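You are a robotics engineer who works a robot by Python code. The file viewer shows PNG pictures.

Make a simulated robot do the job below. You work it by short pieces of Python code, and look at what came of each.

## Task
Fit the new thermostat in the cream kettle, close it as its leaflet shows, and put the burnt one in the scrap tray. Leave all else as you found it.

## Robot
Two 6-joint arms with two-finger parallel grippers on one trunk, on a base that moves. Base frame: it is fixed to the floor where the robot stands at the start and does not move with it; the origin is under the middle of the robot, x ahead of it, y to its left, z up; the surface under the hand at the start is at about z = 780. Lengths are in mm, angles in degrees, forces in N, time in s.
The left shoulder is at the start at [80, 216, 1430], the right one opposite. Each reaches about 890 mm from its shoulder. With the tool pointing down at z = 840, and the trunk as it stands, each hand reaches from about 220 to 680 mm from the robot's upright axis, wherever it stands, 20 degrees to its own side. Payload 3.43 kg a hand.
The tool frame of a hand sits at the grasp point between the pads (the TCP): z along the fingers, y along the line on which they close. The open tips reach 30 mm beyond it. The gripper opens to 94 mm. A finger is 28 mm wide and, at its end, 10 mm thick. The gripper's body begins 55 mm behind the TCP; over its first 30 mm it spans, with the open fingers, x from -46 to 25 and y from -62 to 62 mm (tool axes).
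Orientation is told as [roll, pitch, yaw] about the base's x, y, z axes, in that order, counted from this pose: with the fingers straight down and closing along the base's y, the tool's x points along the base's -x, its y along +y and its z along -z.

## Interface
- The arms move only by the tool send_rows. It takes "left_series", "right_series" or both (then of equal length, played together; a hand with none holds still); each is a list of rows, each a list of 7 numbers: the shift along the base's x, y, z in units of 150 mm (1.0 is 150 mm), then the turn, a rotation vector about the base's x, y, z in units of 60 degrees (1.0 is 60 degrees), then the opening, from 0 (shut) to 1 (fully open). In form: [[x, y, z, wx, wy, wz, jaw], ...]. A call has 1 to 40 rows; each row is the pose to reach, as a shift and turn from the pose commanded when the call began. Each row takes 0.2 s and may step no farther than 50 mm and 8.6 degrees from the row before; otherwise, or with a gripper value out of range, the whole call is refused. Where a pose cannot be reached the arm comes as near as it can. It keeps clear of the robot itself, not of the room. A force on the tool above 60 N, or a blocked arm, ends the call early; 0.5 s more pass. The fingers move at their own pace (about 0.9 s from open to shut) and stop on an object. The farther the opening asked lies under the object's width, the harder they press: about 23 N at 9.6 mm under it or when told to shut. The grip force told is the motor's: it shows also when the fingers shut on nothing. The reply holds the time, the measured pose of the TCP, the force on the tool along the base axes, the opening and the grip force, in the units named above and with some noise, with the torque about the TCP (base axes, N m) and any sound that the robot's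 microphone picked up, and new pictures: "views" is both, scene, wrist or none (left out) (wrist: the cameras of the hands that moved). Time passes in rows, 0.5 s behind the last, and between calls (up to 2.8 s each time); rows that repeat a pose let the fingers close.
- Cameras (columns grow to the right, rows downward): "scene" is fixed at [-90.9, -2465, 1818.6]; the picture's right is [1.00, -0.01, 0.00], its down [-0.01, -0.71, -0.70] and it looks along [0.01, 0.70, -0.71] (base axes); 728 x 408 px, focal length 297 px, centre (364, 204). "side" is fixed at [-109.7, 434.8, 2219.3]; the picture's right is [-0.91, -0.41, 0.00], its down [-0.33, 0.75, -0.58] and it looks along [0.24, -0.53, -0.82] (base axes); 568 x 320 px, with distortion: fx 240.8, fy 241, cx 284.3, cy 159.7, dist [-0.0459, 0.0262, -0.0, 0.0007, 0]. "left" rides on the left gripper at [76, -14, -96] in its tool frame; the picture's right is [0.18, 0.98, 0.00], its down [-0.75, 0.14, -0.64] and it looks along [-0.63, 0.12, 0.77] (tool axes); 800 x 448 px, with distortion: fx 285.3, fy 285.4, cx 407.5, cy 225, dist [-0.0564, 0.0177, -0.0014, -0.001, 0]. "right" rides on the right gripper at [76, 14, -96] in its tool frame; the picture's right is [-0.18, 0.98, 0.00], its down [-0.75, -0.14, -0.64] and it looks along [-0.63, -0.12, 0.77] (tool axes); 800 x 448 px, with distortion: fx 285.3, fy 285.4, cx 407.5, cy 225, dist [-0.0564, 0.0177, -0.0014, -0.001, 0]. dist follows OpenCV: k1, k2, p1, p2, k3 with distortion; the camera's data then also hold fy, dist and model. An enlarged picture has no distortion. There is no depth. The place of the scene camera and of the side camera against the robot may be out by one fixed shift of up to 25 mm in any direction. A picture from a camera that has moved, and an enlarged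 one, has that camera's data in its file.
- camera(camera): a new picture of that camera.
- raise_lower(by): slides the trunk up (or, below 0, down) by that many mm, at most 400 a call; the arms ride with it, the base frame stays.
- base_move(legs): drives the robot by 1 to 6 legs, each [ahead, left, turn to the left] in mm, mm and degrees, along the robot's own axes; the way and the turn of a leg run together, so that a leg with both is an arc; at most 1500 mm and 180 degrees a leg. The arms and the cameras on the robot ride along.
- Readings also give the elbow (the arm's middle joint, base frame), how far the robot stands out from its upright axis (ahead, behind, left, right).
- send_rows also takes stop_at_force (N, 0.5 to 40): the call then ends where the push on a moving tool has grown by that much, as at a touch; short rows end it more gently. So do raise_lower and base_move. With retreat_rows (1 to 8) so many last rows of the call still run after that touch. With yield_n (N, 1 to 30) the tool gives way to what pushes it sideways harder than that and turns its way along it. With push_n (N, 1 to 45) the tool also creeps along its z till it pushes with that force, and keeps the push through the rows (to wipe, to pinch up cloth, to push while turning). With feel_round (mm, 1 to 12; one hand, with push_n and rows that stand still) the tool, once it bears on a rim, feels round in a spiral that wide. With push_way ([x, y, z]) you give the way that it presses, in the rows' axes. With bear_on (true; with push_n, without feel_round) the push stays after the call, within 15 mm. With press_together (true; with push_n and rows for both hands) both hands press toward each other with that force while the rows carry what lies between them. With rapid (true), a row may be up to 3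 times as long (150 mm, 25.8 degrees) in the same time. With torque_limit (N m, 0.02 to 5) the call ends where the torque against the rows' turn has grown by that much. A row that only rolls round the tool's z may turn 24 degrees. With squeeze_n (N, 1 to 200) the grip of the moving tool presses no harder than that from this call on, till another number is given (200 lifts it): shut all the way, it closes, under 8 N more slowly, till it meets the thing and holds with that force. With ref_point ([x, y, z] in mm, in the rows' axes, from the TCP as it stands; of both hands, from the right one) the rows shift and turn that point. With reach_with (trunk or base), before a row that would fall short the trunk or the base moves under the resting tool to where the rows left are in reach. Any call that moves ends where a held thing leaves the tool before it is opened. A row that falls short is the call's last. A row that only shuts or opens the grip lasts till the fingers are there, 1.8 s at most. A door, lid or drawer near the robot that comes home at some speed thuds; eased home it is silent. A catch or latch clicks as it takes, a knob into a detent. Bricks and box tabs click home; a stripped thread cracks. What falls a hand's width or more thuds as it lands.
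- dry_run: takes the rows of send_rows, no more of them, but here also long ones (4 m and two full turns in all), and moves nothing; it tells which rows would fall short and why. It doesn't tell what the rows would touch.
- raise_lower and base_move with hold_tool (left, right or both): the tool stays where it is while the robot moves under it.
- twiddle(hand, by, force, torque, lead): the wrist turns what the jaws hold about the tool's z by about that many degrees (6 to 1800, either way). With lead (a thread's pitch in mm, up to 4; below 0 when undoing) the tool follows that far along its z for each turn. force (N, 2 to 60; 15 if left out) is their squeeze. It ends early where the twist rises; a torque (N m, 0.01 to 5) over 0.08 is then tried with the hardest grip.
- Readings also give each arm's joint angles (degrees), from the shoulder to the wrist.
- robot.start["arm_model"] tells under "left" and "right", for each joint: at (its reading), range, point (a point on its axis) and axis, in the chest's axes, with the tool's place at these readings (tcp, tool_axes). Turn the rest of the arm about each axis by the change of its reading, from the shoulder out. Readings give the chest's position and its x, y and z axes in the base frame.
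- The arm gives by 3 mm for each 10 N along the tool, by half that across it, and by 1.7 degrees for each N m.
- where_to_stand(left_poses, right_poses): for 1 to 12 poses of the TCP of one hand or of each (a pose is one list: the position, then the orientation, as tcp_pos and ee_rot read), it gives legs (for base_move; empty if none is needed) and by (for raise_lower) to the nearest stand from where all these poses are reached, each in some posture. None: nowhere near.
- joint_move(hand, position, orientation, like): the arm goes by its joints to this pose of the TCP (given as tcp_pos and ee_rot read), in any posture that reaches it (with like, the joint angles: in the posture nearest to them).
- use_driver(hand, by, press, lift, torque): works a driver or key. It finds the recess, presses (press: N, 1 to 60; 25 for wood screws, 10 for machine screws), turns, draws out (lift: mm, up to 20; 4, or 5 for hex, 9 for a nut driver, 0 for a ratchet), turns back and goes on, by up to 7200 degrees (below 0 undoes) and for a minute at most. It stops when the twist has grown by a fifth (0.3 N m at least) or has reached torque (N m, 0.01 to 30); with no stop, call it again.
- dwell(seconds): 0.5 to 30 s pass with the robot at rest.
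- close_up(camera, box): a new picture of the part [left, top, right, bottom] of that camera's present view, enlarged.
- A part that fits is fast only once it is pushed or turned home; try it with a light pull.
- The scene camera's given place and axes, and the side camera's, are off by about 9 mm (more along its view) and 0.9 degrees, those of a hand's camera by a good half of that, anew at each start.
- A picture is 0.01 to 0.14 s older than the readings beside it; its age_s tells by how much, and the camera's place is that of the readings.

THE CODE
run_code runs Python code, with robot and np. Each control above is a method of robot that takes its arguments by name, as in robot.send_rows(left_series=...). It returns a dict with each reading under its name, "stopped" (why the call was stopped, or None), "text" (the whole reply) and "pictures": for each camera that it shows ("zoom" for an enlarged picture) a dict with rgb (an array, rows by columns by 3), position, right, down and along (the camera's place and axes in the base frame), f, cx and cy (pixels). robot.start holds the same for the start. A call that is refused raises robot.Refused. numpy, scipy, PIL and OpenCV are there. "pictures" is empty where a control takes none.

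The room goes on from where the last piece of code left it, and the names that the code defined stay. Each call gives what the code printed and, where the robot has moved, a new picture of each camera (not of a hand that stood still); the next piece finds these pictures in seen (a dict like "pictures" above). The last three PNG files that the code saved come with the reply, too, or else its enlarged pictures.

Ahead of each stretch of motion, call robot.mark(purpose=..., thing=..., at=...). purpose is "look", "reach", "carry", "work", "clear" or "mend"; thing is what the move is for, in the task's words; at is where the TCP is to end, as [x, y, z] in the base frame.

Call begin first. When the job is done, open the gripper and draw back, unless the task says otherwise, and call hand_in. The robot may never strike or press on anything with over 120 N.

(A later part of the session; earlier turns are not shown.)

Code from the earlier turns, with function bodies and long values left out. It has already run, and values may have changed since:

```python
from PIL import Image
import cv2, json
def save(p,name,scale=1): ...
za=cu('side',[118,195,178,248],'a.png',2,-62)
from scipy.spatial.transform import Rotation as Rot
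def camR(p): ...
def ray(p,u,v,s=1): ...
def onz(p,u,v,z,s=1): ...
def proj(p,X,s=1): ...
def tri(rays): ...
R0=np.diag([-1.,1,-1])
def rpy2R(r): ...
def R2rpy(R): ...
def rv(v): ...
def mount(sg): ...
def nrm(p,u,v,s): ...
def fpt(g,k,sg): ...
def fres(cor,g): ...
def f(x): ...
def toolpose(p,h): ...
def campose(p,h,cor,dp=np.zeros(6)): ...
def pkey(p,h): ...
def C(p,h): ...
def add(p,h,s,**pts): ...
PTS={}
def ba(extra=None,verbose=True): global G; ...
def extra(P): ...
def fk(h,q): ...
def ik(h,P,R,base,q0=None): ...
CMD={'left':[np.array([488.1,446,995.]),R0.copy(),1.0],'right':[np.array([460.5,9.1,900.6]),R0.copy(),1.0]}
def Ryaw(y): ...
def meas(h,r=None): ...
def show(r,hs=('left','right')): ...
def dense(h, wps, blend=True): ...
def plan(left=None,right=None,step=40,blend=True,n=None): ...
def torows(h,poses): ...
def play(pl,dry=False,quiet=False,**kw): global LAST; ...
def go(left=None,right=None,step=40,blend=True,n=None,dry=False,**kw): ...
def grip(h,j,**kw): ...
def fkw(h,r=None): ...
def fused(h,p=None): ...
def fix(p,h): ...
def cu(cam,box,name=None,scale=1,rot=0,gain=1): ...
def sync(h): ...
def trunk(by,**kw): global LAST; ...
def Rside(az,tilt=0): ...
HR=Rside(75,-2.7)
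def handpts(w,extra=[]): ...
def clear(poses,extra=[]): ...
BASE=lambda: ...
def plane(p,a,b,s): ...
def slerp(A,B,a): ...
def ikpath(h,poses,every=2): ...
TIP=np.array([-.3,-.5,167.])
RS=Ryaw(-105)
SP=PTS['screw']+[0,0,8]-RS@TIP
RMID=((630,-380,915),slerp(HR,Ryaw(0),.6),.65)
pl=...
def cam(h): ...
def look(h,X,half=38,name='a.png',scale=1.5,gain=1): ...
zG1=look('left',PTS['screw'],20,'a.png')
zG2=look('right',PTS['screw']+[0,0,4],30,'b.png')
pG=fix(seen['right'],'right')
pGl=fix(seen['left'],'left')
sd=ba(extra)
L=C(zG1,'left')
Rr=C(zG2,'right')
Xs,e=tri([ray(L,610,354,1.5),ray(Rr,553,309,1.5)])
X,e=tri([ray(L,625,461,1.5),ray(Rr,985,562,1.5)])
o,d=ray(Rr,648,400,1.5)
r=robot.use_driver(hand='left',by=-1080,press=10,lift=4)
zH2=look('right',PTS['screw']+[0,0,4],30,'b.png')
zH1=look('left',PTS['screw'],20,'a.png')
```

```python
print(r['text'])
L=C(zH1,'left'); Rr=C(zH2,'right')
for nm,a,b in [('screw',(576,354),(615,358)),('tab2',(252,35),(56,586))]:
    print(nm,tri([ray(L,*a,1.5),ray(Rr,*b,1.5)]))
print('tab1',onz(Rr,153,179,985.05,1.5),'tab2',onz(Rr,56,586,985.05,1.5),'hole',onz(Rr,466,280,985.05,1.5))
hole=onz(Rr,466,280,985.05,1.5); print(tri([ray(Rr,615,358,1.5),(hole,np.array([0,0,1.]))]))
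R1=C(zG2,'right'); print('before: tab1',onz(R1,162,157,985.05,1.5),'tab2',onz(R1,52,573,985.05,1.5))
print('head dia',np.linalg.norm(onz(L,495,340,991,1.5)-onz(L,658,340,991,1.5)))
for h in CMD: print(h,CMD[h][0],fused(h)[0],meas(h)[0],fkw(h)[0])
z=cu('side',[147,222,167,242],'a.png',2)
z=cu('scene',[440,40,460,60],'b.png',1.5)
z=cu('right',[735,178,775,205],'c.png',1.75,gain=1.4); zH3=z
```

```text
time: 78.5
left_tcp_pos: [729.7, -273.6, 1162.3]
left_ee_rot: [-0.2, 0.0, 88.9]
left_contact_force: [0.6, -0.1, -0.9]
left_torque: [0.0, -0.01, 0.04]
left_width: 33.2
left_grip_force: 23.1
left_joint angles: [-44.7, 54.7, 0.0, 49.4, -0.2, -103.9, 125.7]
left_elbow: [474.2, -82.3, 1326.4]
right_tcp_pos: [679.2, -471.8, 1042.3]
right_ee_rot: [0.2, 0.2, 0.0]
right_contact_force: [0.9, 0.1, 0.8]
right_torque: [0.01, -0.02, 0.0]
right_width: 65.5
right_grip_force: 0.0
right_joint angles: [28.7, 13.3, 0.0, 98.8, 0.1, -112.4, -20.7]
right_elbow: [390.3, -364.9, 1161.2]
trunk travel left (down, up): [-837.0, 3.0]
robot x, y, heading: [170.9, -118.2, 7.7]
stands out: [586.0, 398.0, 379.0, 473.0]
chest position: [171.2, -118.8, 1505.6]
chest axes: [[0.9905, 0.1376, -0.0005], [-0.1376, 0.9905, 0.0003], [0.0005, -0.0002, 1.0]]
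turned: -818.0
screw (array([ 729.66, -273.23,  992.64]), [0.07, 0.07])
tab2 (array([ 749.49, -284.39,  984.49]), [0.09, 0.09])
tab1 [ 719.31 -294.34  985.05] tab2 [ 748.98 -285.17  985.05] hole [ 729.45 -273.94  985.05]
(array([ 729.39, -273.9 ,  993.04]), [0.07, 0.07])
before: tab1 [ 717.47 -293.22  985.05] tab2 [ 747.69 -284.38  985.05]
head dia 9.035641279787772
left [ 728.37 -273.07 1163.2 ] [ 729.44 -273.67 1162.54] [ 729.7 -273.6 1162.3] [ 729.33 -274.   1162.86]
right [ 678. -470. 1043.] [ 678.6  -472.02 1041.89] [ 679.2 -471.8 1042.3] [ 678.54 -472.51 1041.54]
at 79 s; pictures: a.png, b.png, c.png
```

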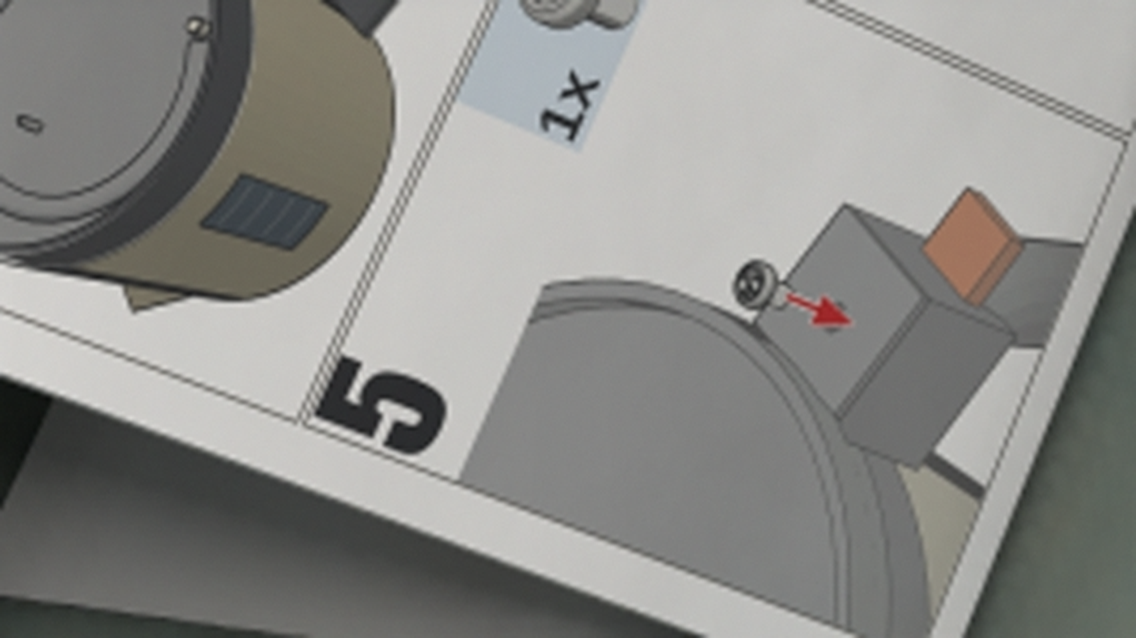

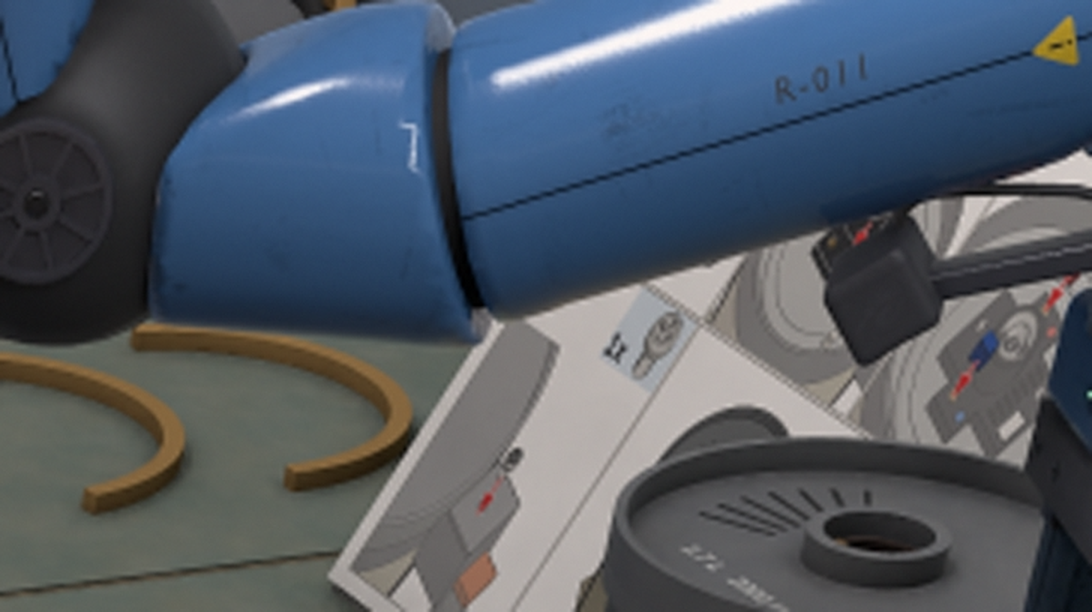

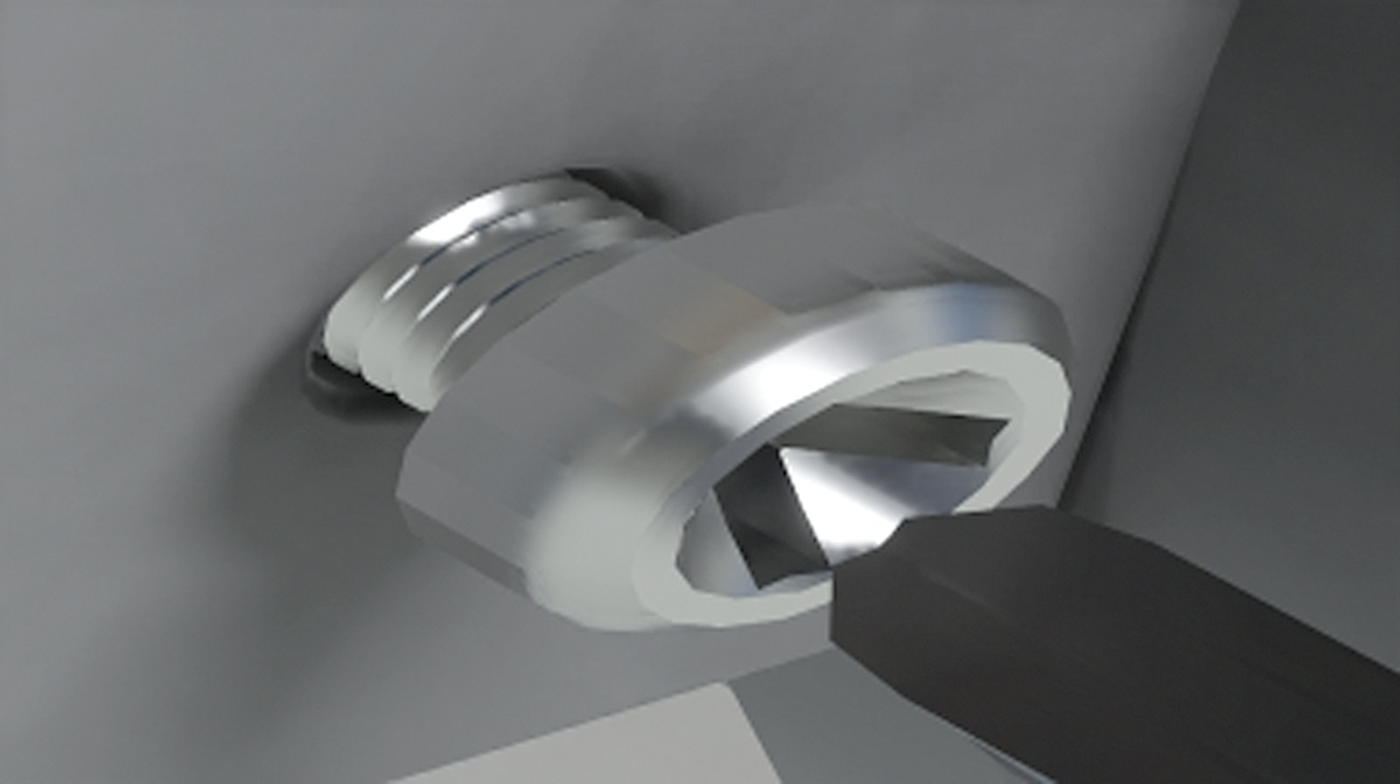

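```python
LL,LR,TL=PTS['lf_ll'],PTS['lf_lr'],PTS['lf_tl']; eu=(LR-LL)/np.linalg.norm(LR-LL); ev=TL-LL; ev-=eu*(ev@eu); ev/=np.linalg.norm(ev)
def rect(p,O,eu,ev,w,h,res):
    us=np.arange(int(w*res))/res; vs=np.arange(int(h*res))/res
    X=O+us[None,:,None]*eu+vs[:,None,None]*ev
    uv=proj(p,X.reshape(-1,3)).reshape(len(vs),len(us),2).astype(np.float32)
    return cv2.remap(np.asarray(p['rgb']).astype(np.uint8),uv[...,0],uv[...,1],cv2.INTER_CUBIC)
Image.fromarray(rect(C(za,'side'),LL+eu*90+ev*150,eu,-ev,70,55,14)).save('a.png')
Image.fromarray(rect(C(za,'side'),LL+ev*270,eu,-ev,280,270,4)).save('b.png')
R3=C(zH3,'right'); print('shank',np.linalg.norm(onz(R3,325,345,985.3,1.75)-onz(R3,605,190,985.3,1.75)),'head',np.linalg.norm(onz(R3,398,495,989,1.75)-onz(R3,900,215,989,1.75)))
t1=onz(Rr,153,179,985.05,1.5); print('tab thickness',tri([ray(Rr,106,153,1.5),(t1,np.array([0,0,1.]))]))
```

```text
shank 5.022149930251726 head 8.820085877478398
tab thickness (array([ 719.32, -294.35,  982.2 ]), [0.02, 0.02])
at 79 s; pictures: a.png, b.png
```

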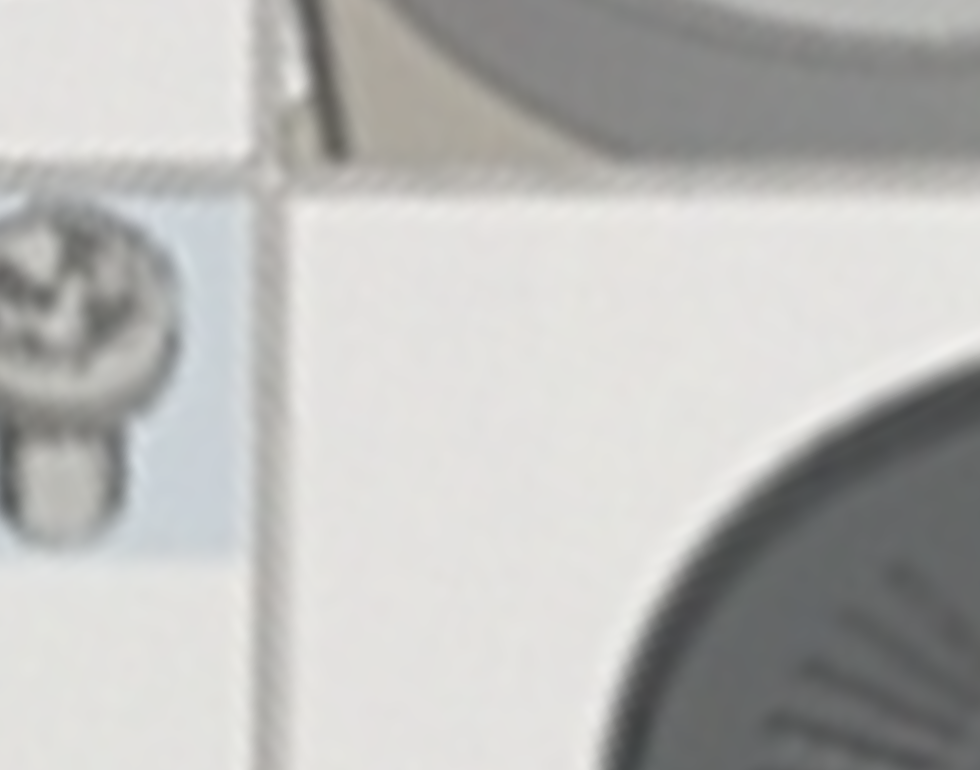

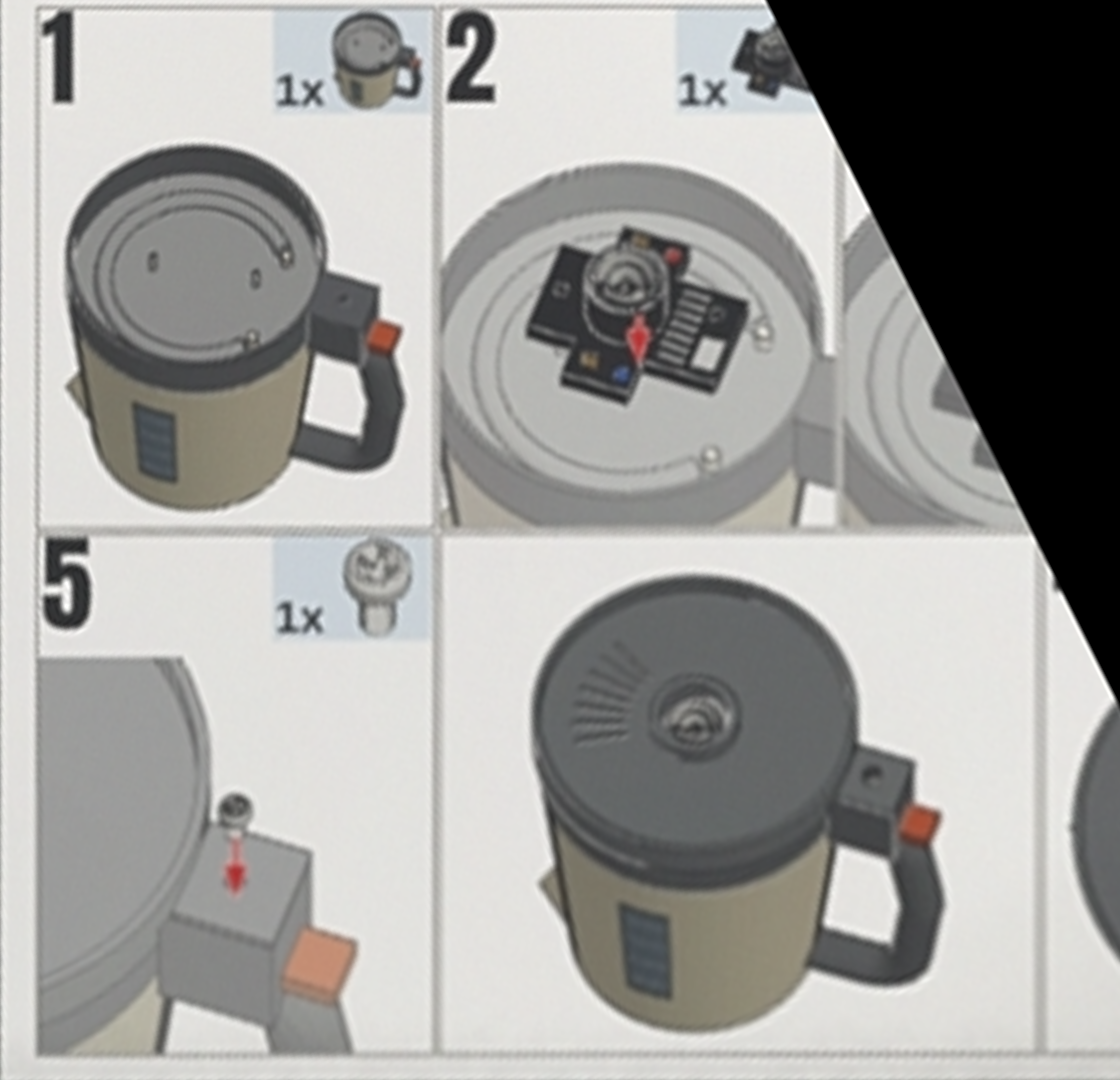

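```python
robot.mark(purpose='work',thing='cover screw (undo)',at=(SP).tolist())
r=robot.use_driver(hand='left',by=-800,press=10,lift=4); LAST=r; show(r,['left'])
zI2=look('right',PTS['screw']+[0,0,4],30,'b.png',gain=1.3); zI1=look('left',PTS['screw'],20,'a.png')
```

```text
t 127.6 stopped None chest [171.0, -118.7, 1505.6] base [171.0, -118.2, 7.7]
left [729.7, -275.2, 1164.5] [-0.3, 0.1, 87.0] F [-0.1, 0.3, -1.3] T [0.02, -0.02, 0.0] w 32.8 g 23.0 q [-44.6, 54.8, 0.0, 49.7, 0.0, -104.1, 123.8]
  > turned: -737.0
right uv [764.1  193.17]
left uv [409.55 105.16]
at 128 s; pictures: scene, left, side, b.png, a.png
```

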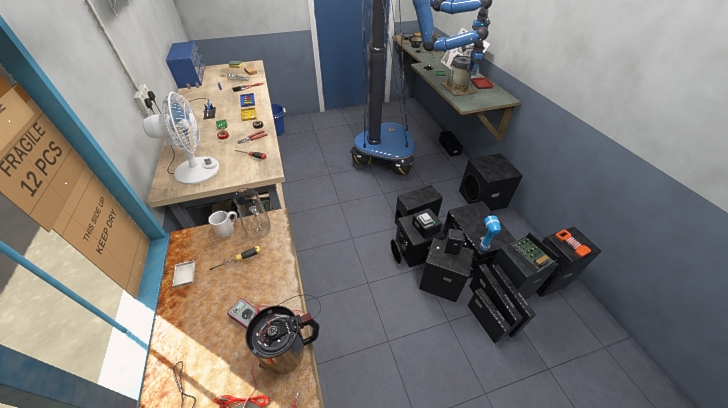

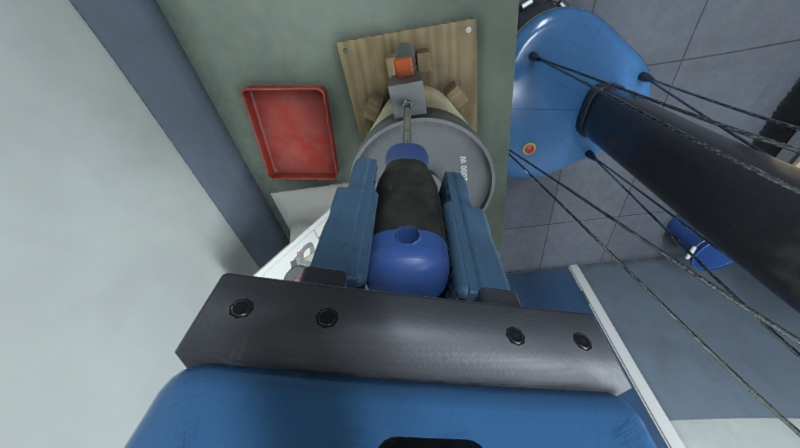

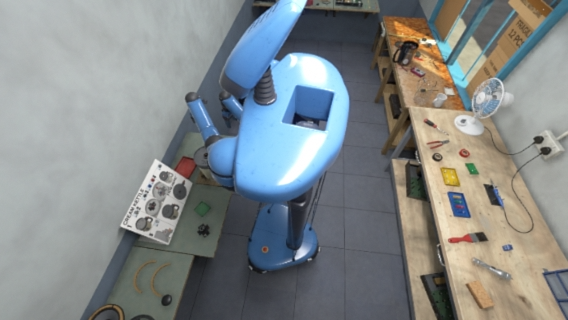

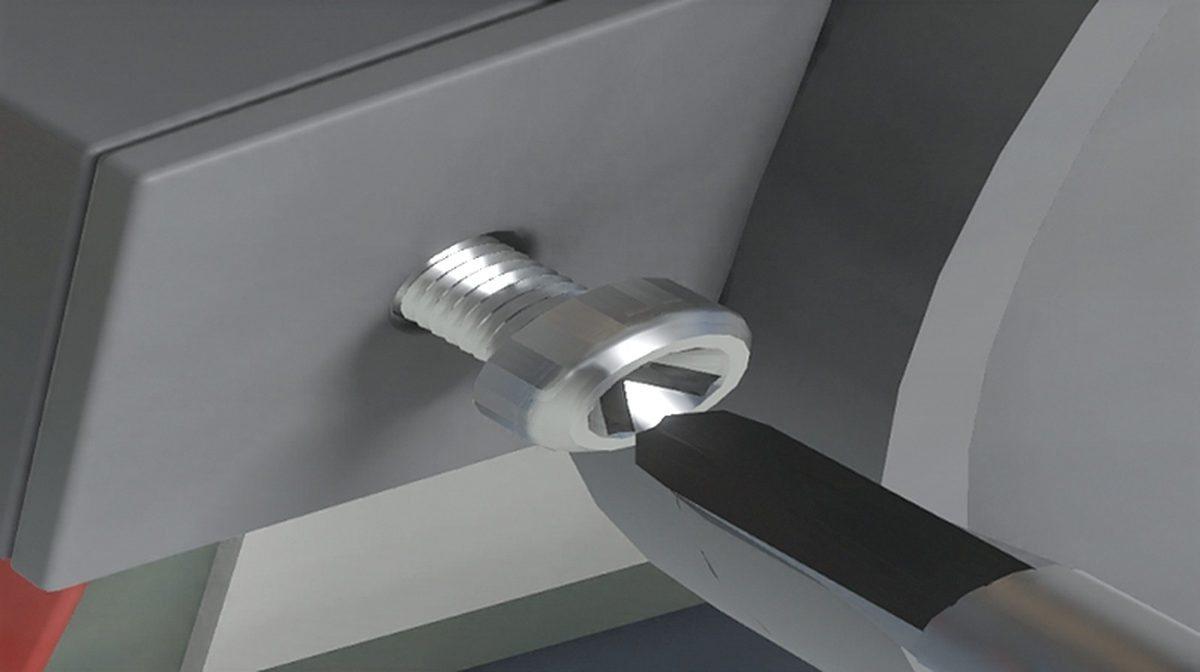

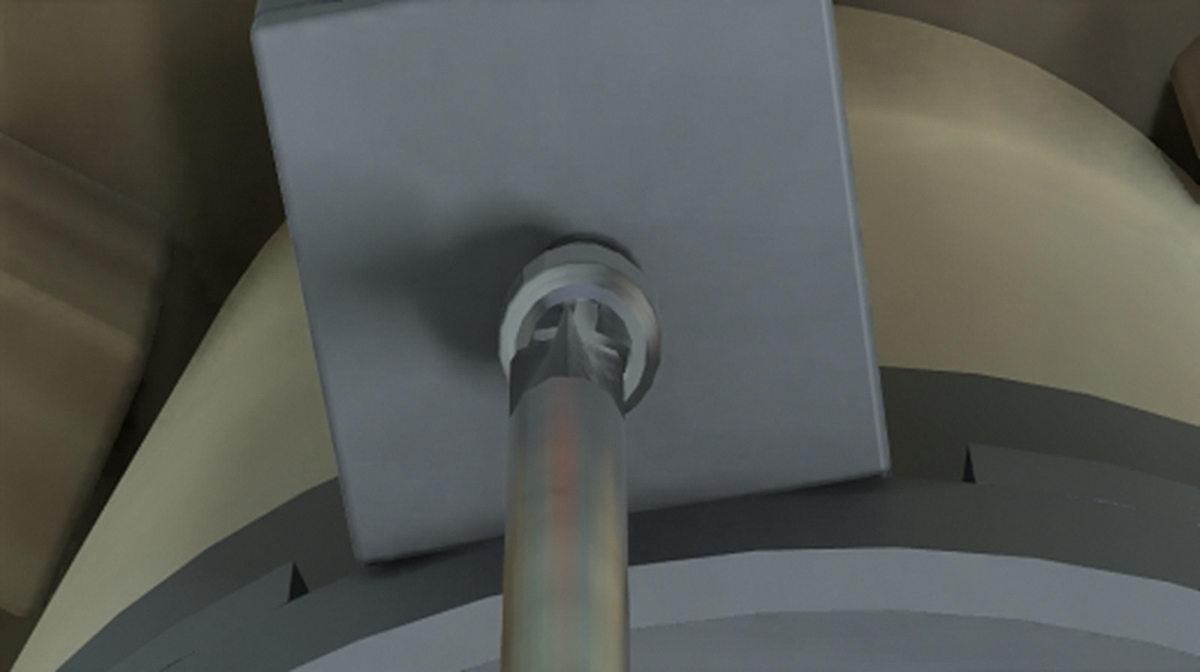

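```python
L=C(zI1,'left'); Rr=C(zI2,'right')
for nm,a,b in [('screw',(580,352),(658,392)),('tab2',(258,31),(50,588))]:
    print(nm,tri([ray(L,*a,1.5),ray(Rr,*b,1.5)]))
print('tab1',onz(Rr,145,182,985.05,1.5),'tab2',onz(Rr,50,588,985.05,1.5))
hole=onz(Rr,459,282,985.05,1.5); print(hole,tri([ray(Rr,658,392,1.5),(hole,np.array([0,0,1.]))]))
zI3=cu('right',[738,180,778,207],'c.png',1.75,gain=1.2)
```

```text
screw (array([ 729.6 , -273.85,  995.74]), [0.04, 0.04])
tab2 (array([ 749.09, -285.15,  985.  ]), [0.07, 0.07])
tab1 [ 719.4  -294.51  985.05] tab2 [ 749.08 -285.27  985.05]
[ 729.5  -274.06  985.05] (array([ 729.5 , -274.06,  995.86]), [0.0, 0.0])
at 128 s; pictures: c.png
```

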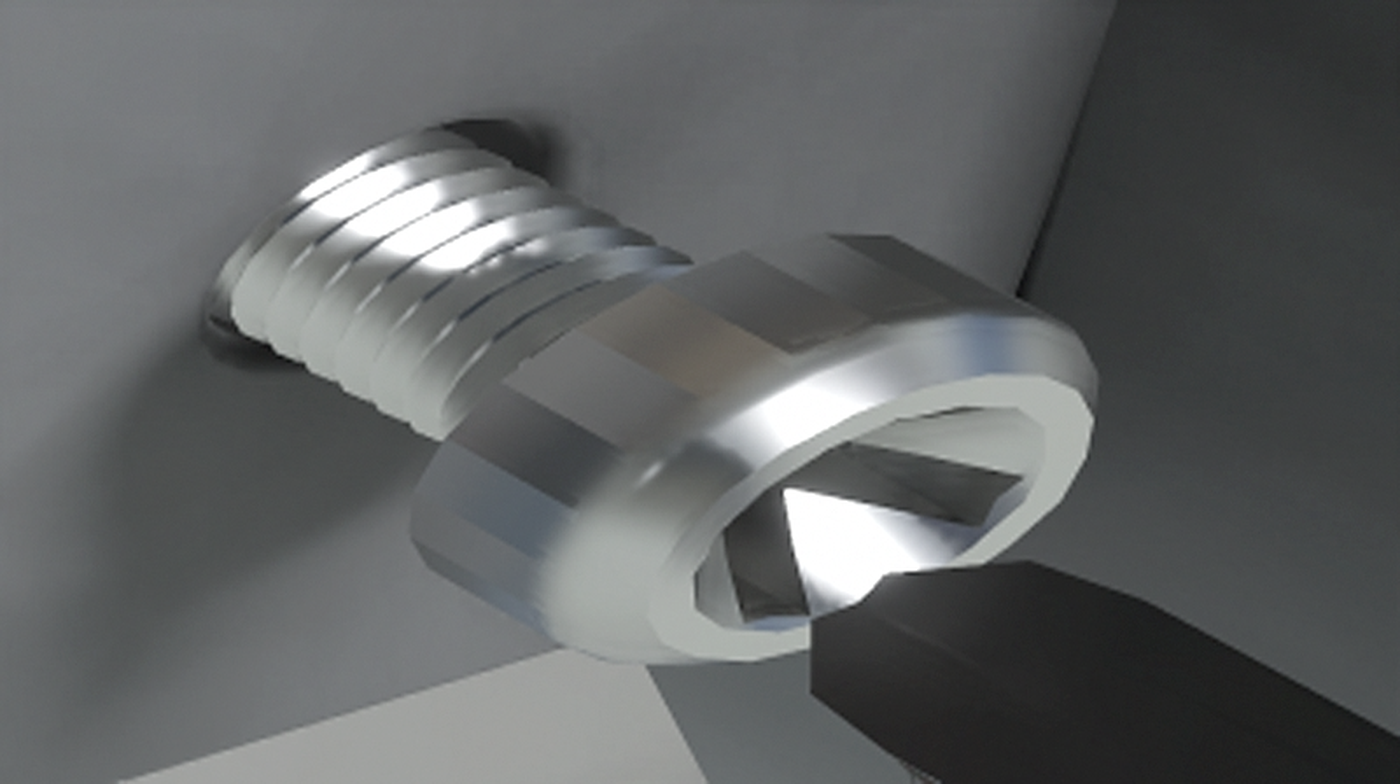

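```python
r=robot.use_driver(hand='left',by=-400,press=8,lift=4); LAST=r; show(r,['left'])
zJ2=look('right',PTS['screw']+[0,0,4],30,'b.png',gain=1.3); zJ1=look('left',PTS['screw'],20,'a.png')
```

```text
t 162.7 stopped the driver slides in the grip chest [170.9, -118.9, 1505.5] base [170.9, -118.2, 7.7]
left [731.0, -275.2, 1158.2] [0.1, 0.0, -22.7] F [-0.4, 0.3, -0.7] T [0.16, -0.06, -0.02] w 33.4 g 22.8 q [-44.7, 55.6, 0.0, 46.7, -0.2, -102.3, 14.1]
  > turned: -342.0
  > stopped: the driver slides in the grip
right uv [764.63 193.88]
left uv [408.88 100.42]
at 163 s; pictures: scene, left, side, b.png, a.png
```

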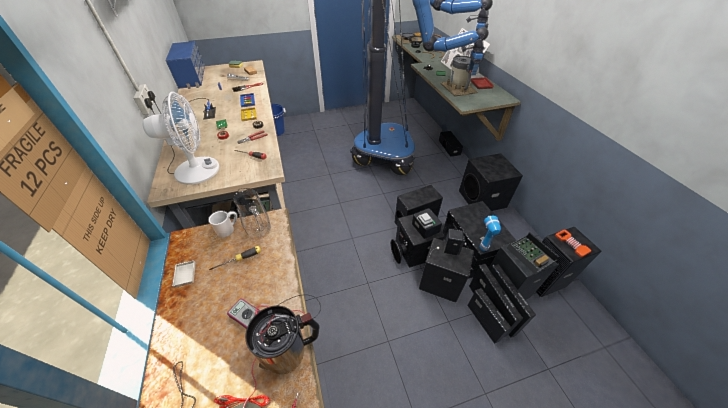

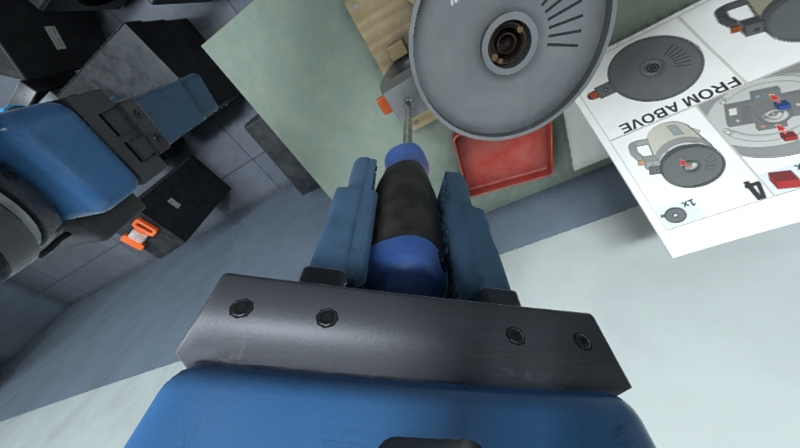

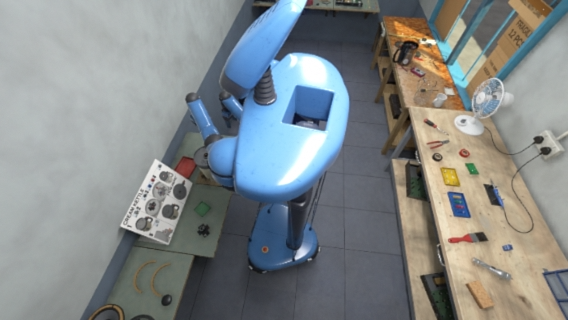

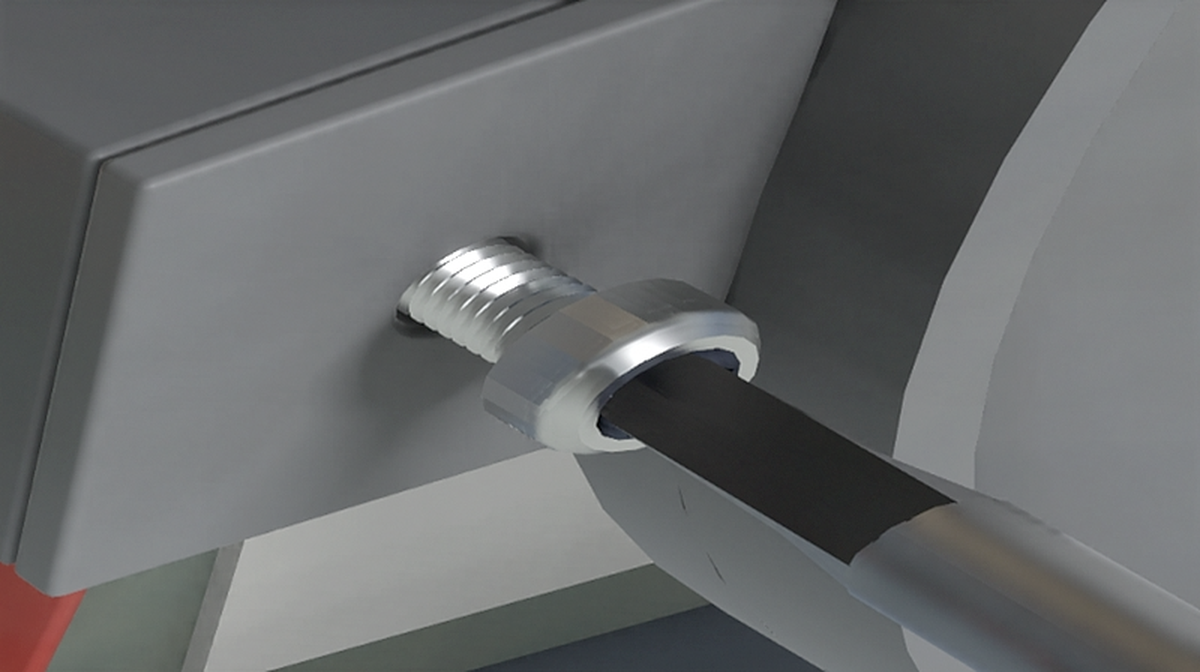

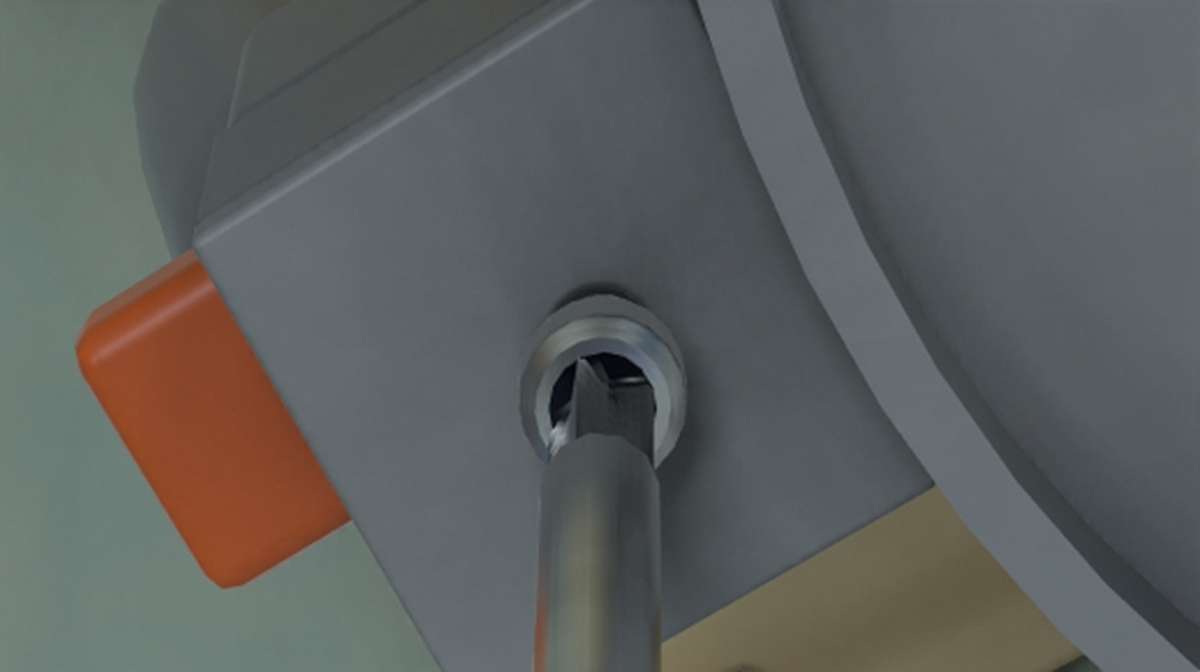

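```python
pJ=fix(seen['left'],'left'); zJ3=cu('left',[400,0,630,150],'c.png',1.75)
sync('left'); P=CMD['left'][0]
robot.mark(purpose='clear',thing='cover screw',at=(P+[0,0,20]).tolist())
r=go(left=[(P+[0,0,20],None,0)],n=5)
zK2=look('right',PTS['screw']+[0,0,8],40,'b.png',gain=1.3); zK1=cu('left',[330,80,490,300],'a.png',1.5,gain=1.3)
```

```text
sync left [ 731.2  -275.59 1157.96] [  0.15  -0.02 -22.64] | meas [ 731.  -275.2 1158.2] fk [ 731.63 -275.92 1157.89]
t 164.0 stopped None chest [170.9, -118.7, 1505.6] base [171.0, -118.2, 7.7]
left [732.3, -275.2, 1178.3] [-0.1, -0.1, -22.7] F [-0.4, 0.7, -1.0] T [0.03, 0.04, -0.03] w 33.3 g 23.1 q [-44.6, 56.2, 0.0, 49.1, 0.0, -105.1, 14.0]
  > left joints allow a turn about the tool's z of: [180.0, -150.0]
right uv [771.42 197.52]
at 164 s; pictures: scene, left, side, c.png, b.png, a.png
```

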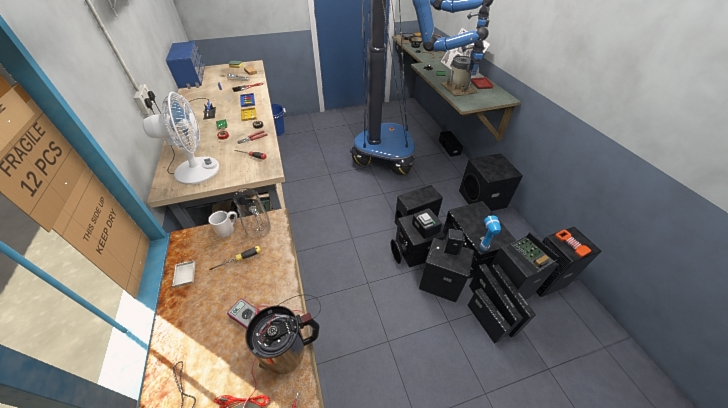

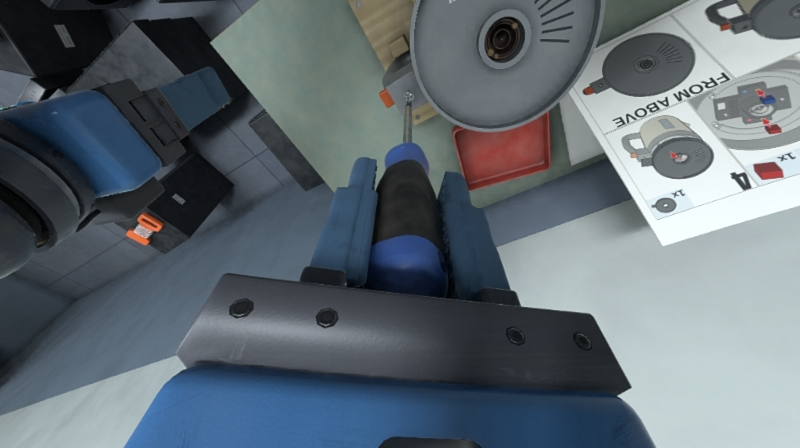

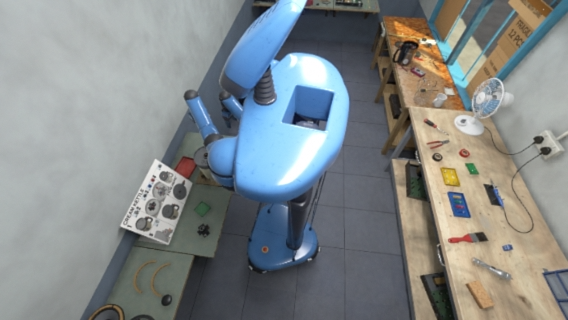

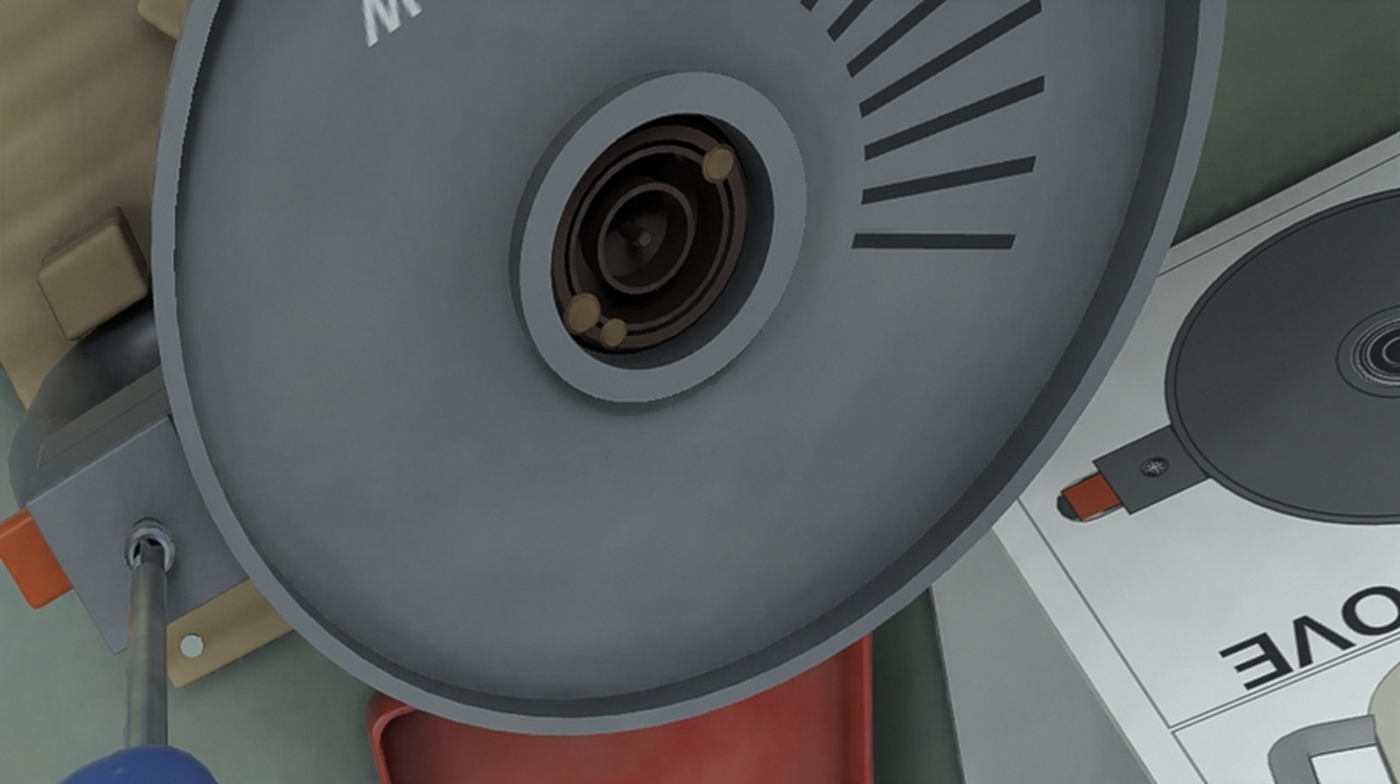

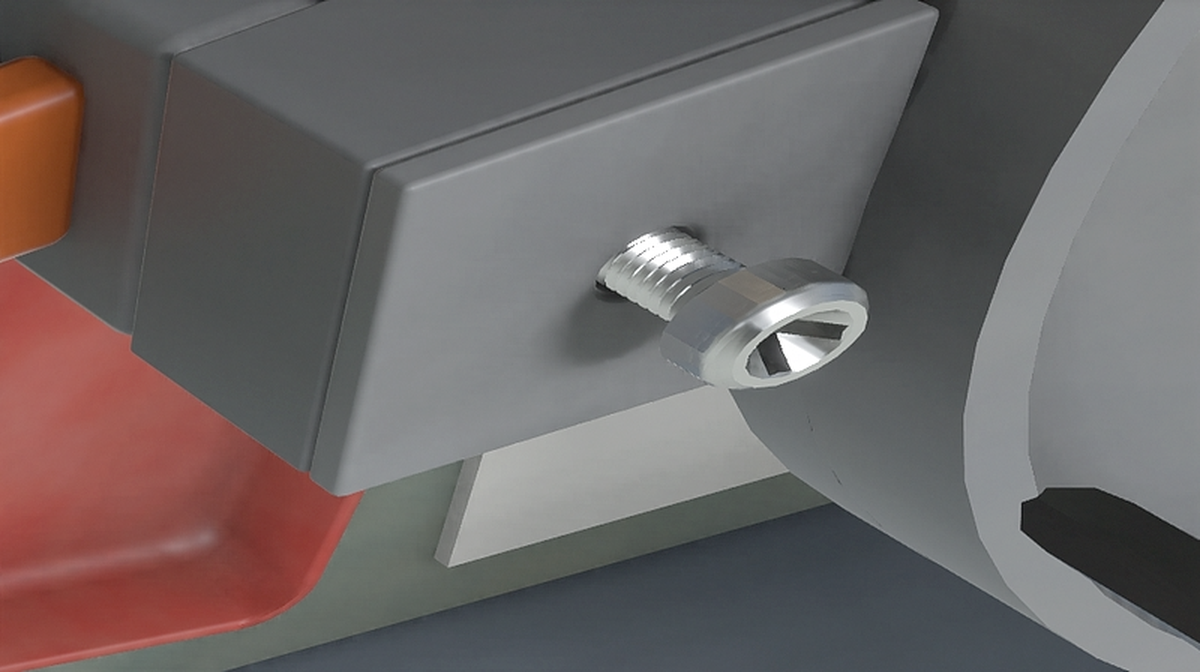

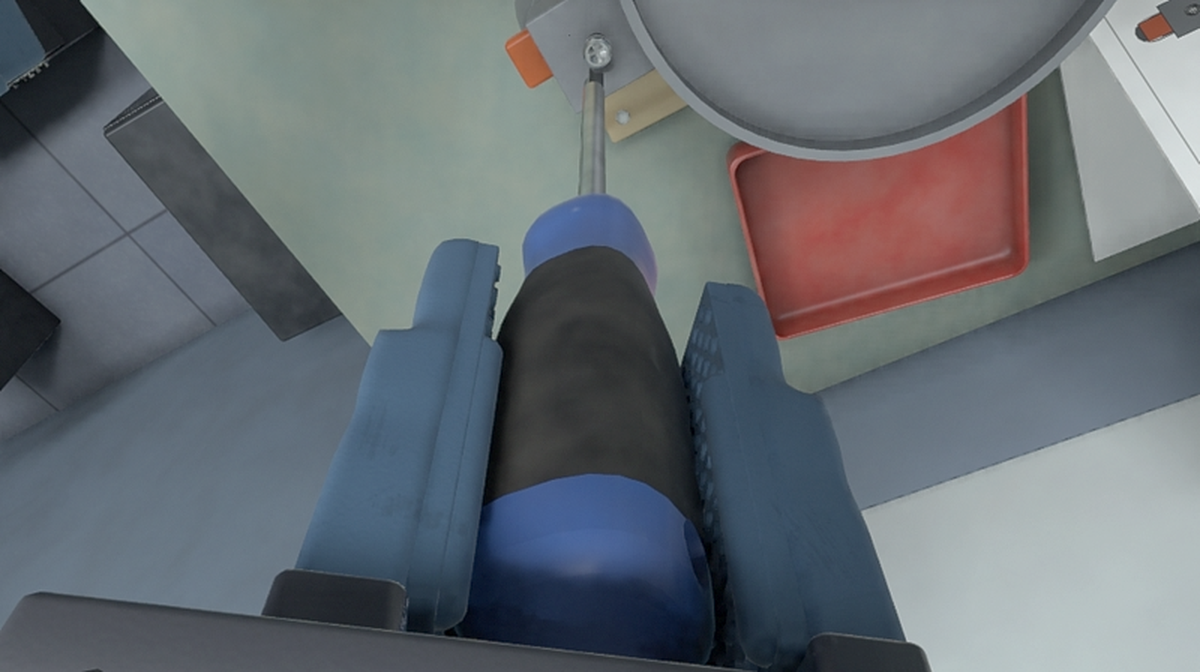

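```python
def circ(p,pts,z,s):
    X=np.array([onz(p,u,v,z,s)[:2] for u,v in pts]); A=np.c_[2*X,np.ones(len(X))]; c=np.linalg.lstsq(A,(X**2).sum(1),rcond=None)[0]
    rr=np.sqrt(c[2]+c[0]**2+c[1]**2); return c[:2],rr,np.abs(np.linalg.norm(X-c[:2],axis=1)-rr).max()
J=C(zJ3,'left')
print('hub',circ(J,[(700,71),(806,195),(628,402),(520,280)],994.5,1.75),'rim',circ(J,[(153,230),(570,735),(1159,273),(932,586),(246,579),(1226,10)],994.5,1.75),'b_fr',onz(J,191,645,793.2,1.75),PTS['b_fr'])
LPARK=(np.array([520,420,1200.]),rv([0,0,45])@rv([0,-60,0])@R0,0)
KY=16.4
pl=plan(left=[((725,-235,1200),slerp(CMD['left'][1],LPARK[1],.06),0),LPARK],right=[((682,-430,1058),Ryaw(3),.7),((702.5,-182.5,1060),Ryaw(KY),.7)],step=46)
print(clear(pl['right']),clear(pl['left'],[[0,0,168],[0,0,120],[0,0,70]]))
d=play(pl,dry=True)
if 'every row is in reach' in d['text']:
    robot.mark(purpose='reach',thing='kettle base cover',at=[702.5,-184,1017])
    r=play(pl)
    zL1=cu('right',[200,60,640,310],'a.png',1.75)
    print(CMD['right'][0],fused('right')[0])
```

```text
hub (array([ 700.87, -185.29]), np.float64(21.928522136859517), np.float64(0.05059265436133842)) rim (array([ 701.25, -185.39]), np.float64(80.2221892305261), np.float64(0.415416007264767)) b_fr [ 820.65 -278.39  793.2 ] [ 820.53 -277.96  793.19]
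[ 34.98  39.41 236.12] [ 23.28  27.28 238.21]
18 rows; left hand would fall short: row 3, 4, 5, 6, 7, 8, 9, 10, 11, 12, 13, 14, 15, 16, 17, 18 (row 3: joint 5 at its end (1 is at the shoulder); short by 27.0 mm and 3.0 degrees; another posture of the arm reaches the last pose; with reach_with the robot looks for a place from which the rows are in reach)
right hand would fall short: row 12, 13, 14, 15, 16, 17, 18 (row 12: the arm would meet the other arm; short by 6.0 mm and 0.0 degrees; another posture of the arm reaches the last pose; with reach_with the robot looks for a place from which the rows are in reach)
at 164 s; pictures: scene, side
```

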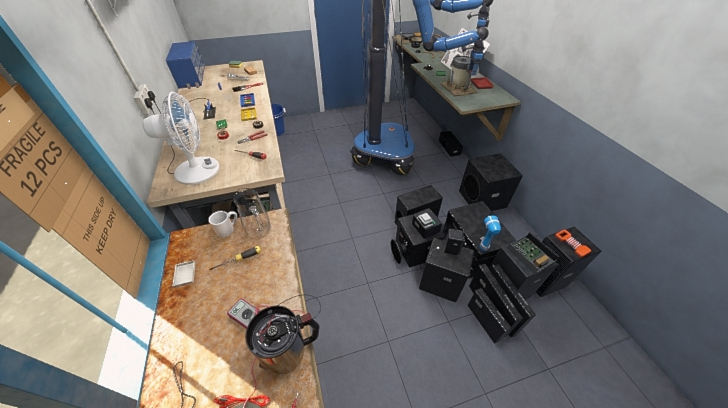

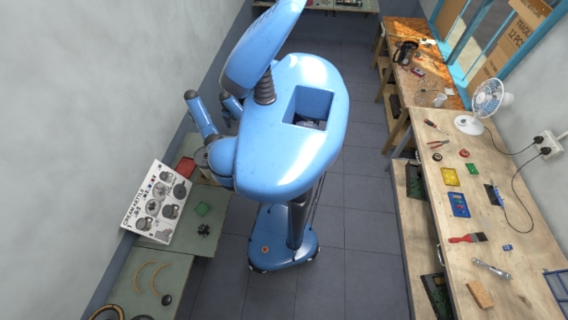

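```python
def jway(h,q0,q1,P0,R0_,P1=None,R1=None,jaw=None,n=10):
    A=np.array(LAST['chest axes']).T; U,_,Vt=np.linalg.svd(A); A=U@Vt; c=np.array(LAST['chest position'])
    F=lambda q:(A@fk(h,q)[0]+c,Rot.from_matrix(A@fk(h,q)[1]).as_matrix())
    q0=np.array(q0,float); q1=np.array(q1,float); a0=F(q0); a1=F(q1)
    e0=P0-a0[0]; e1=np.zeros(3) if P1 is None else np.array(P1)-a1[0]
    out=[]
    for a in np.arange(1,n+1)/n:
        p,R=F(q0+(q1-q0)*a); out.append((p+e0*(1-a)+e1*a,R,jaw))
    if R1 is not None: out[-1]=(out[-1][0],R1,jaw)
    return out
QL_SCREW=list(LAST['left_joint angles']); QPARK=[35,-8,0,100,0,-35,0]
w=jway('left',QL_SCREW,QPARK,CMD['left'][0],CMD['left'][1],jaw=0)
for p,R,_ in w: print(p,p+R@TIP)
pl=plan(left=w,right=[((682,-430,1058),Ryaw(3),.7),((701.5,-183.5,1060),Ryaw(KY),.7)],step=46)
print(clear(pl['right']),clear(pl['left'],[[0,0,168],[0,0,120],[0,0,70]]))
d=play(pl,dry=True)
```

```text
[ 779.38 -201.1  1136.79] [ 794.52 -209.83  970.71]
[ 812.91 -119.18 1100.19] [ 844.39 -131.53  936.65]
[ 830.68  -33.05 1068.54] [879.19 -44.48 909.15]
[ 832.33   53.93 1042.15] [897.42  48.01 888.47]
[ 818.23  138.44 1021.28] [898.38 142.39 874.82]
[ 789.48  217.38 1006.14] [882.15 235.08 868.34]
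[747.8  288.   996.84] [849.58 322.65 869.06]
[695.44 348.06 993.46] [802.24 401.96 876.94]
[635.02 395.9  995.98] [742.31 470.33 891.87]
[ 569.42  430.54 1004.32] [672.46 525.67 913.64]
[ 35.01  39.38 235.78] [ 2.48 13.6  88.5 ]
21 rows; every row is in reach
at 164 s; pictures: scene, side
```

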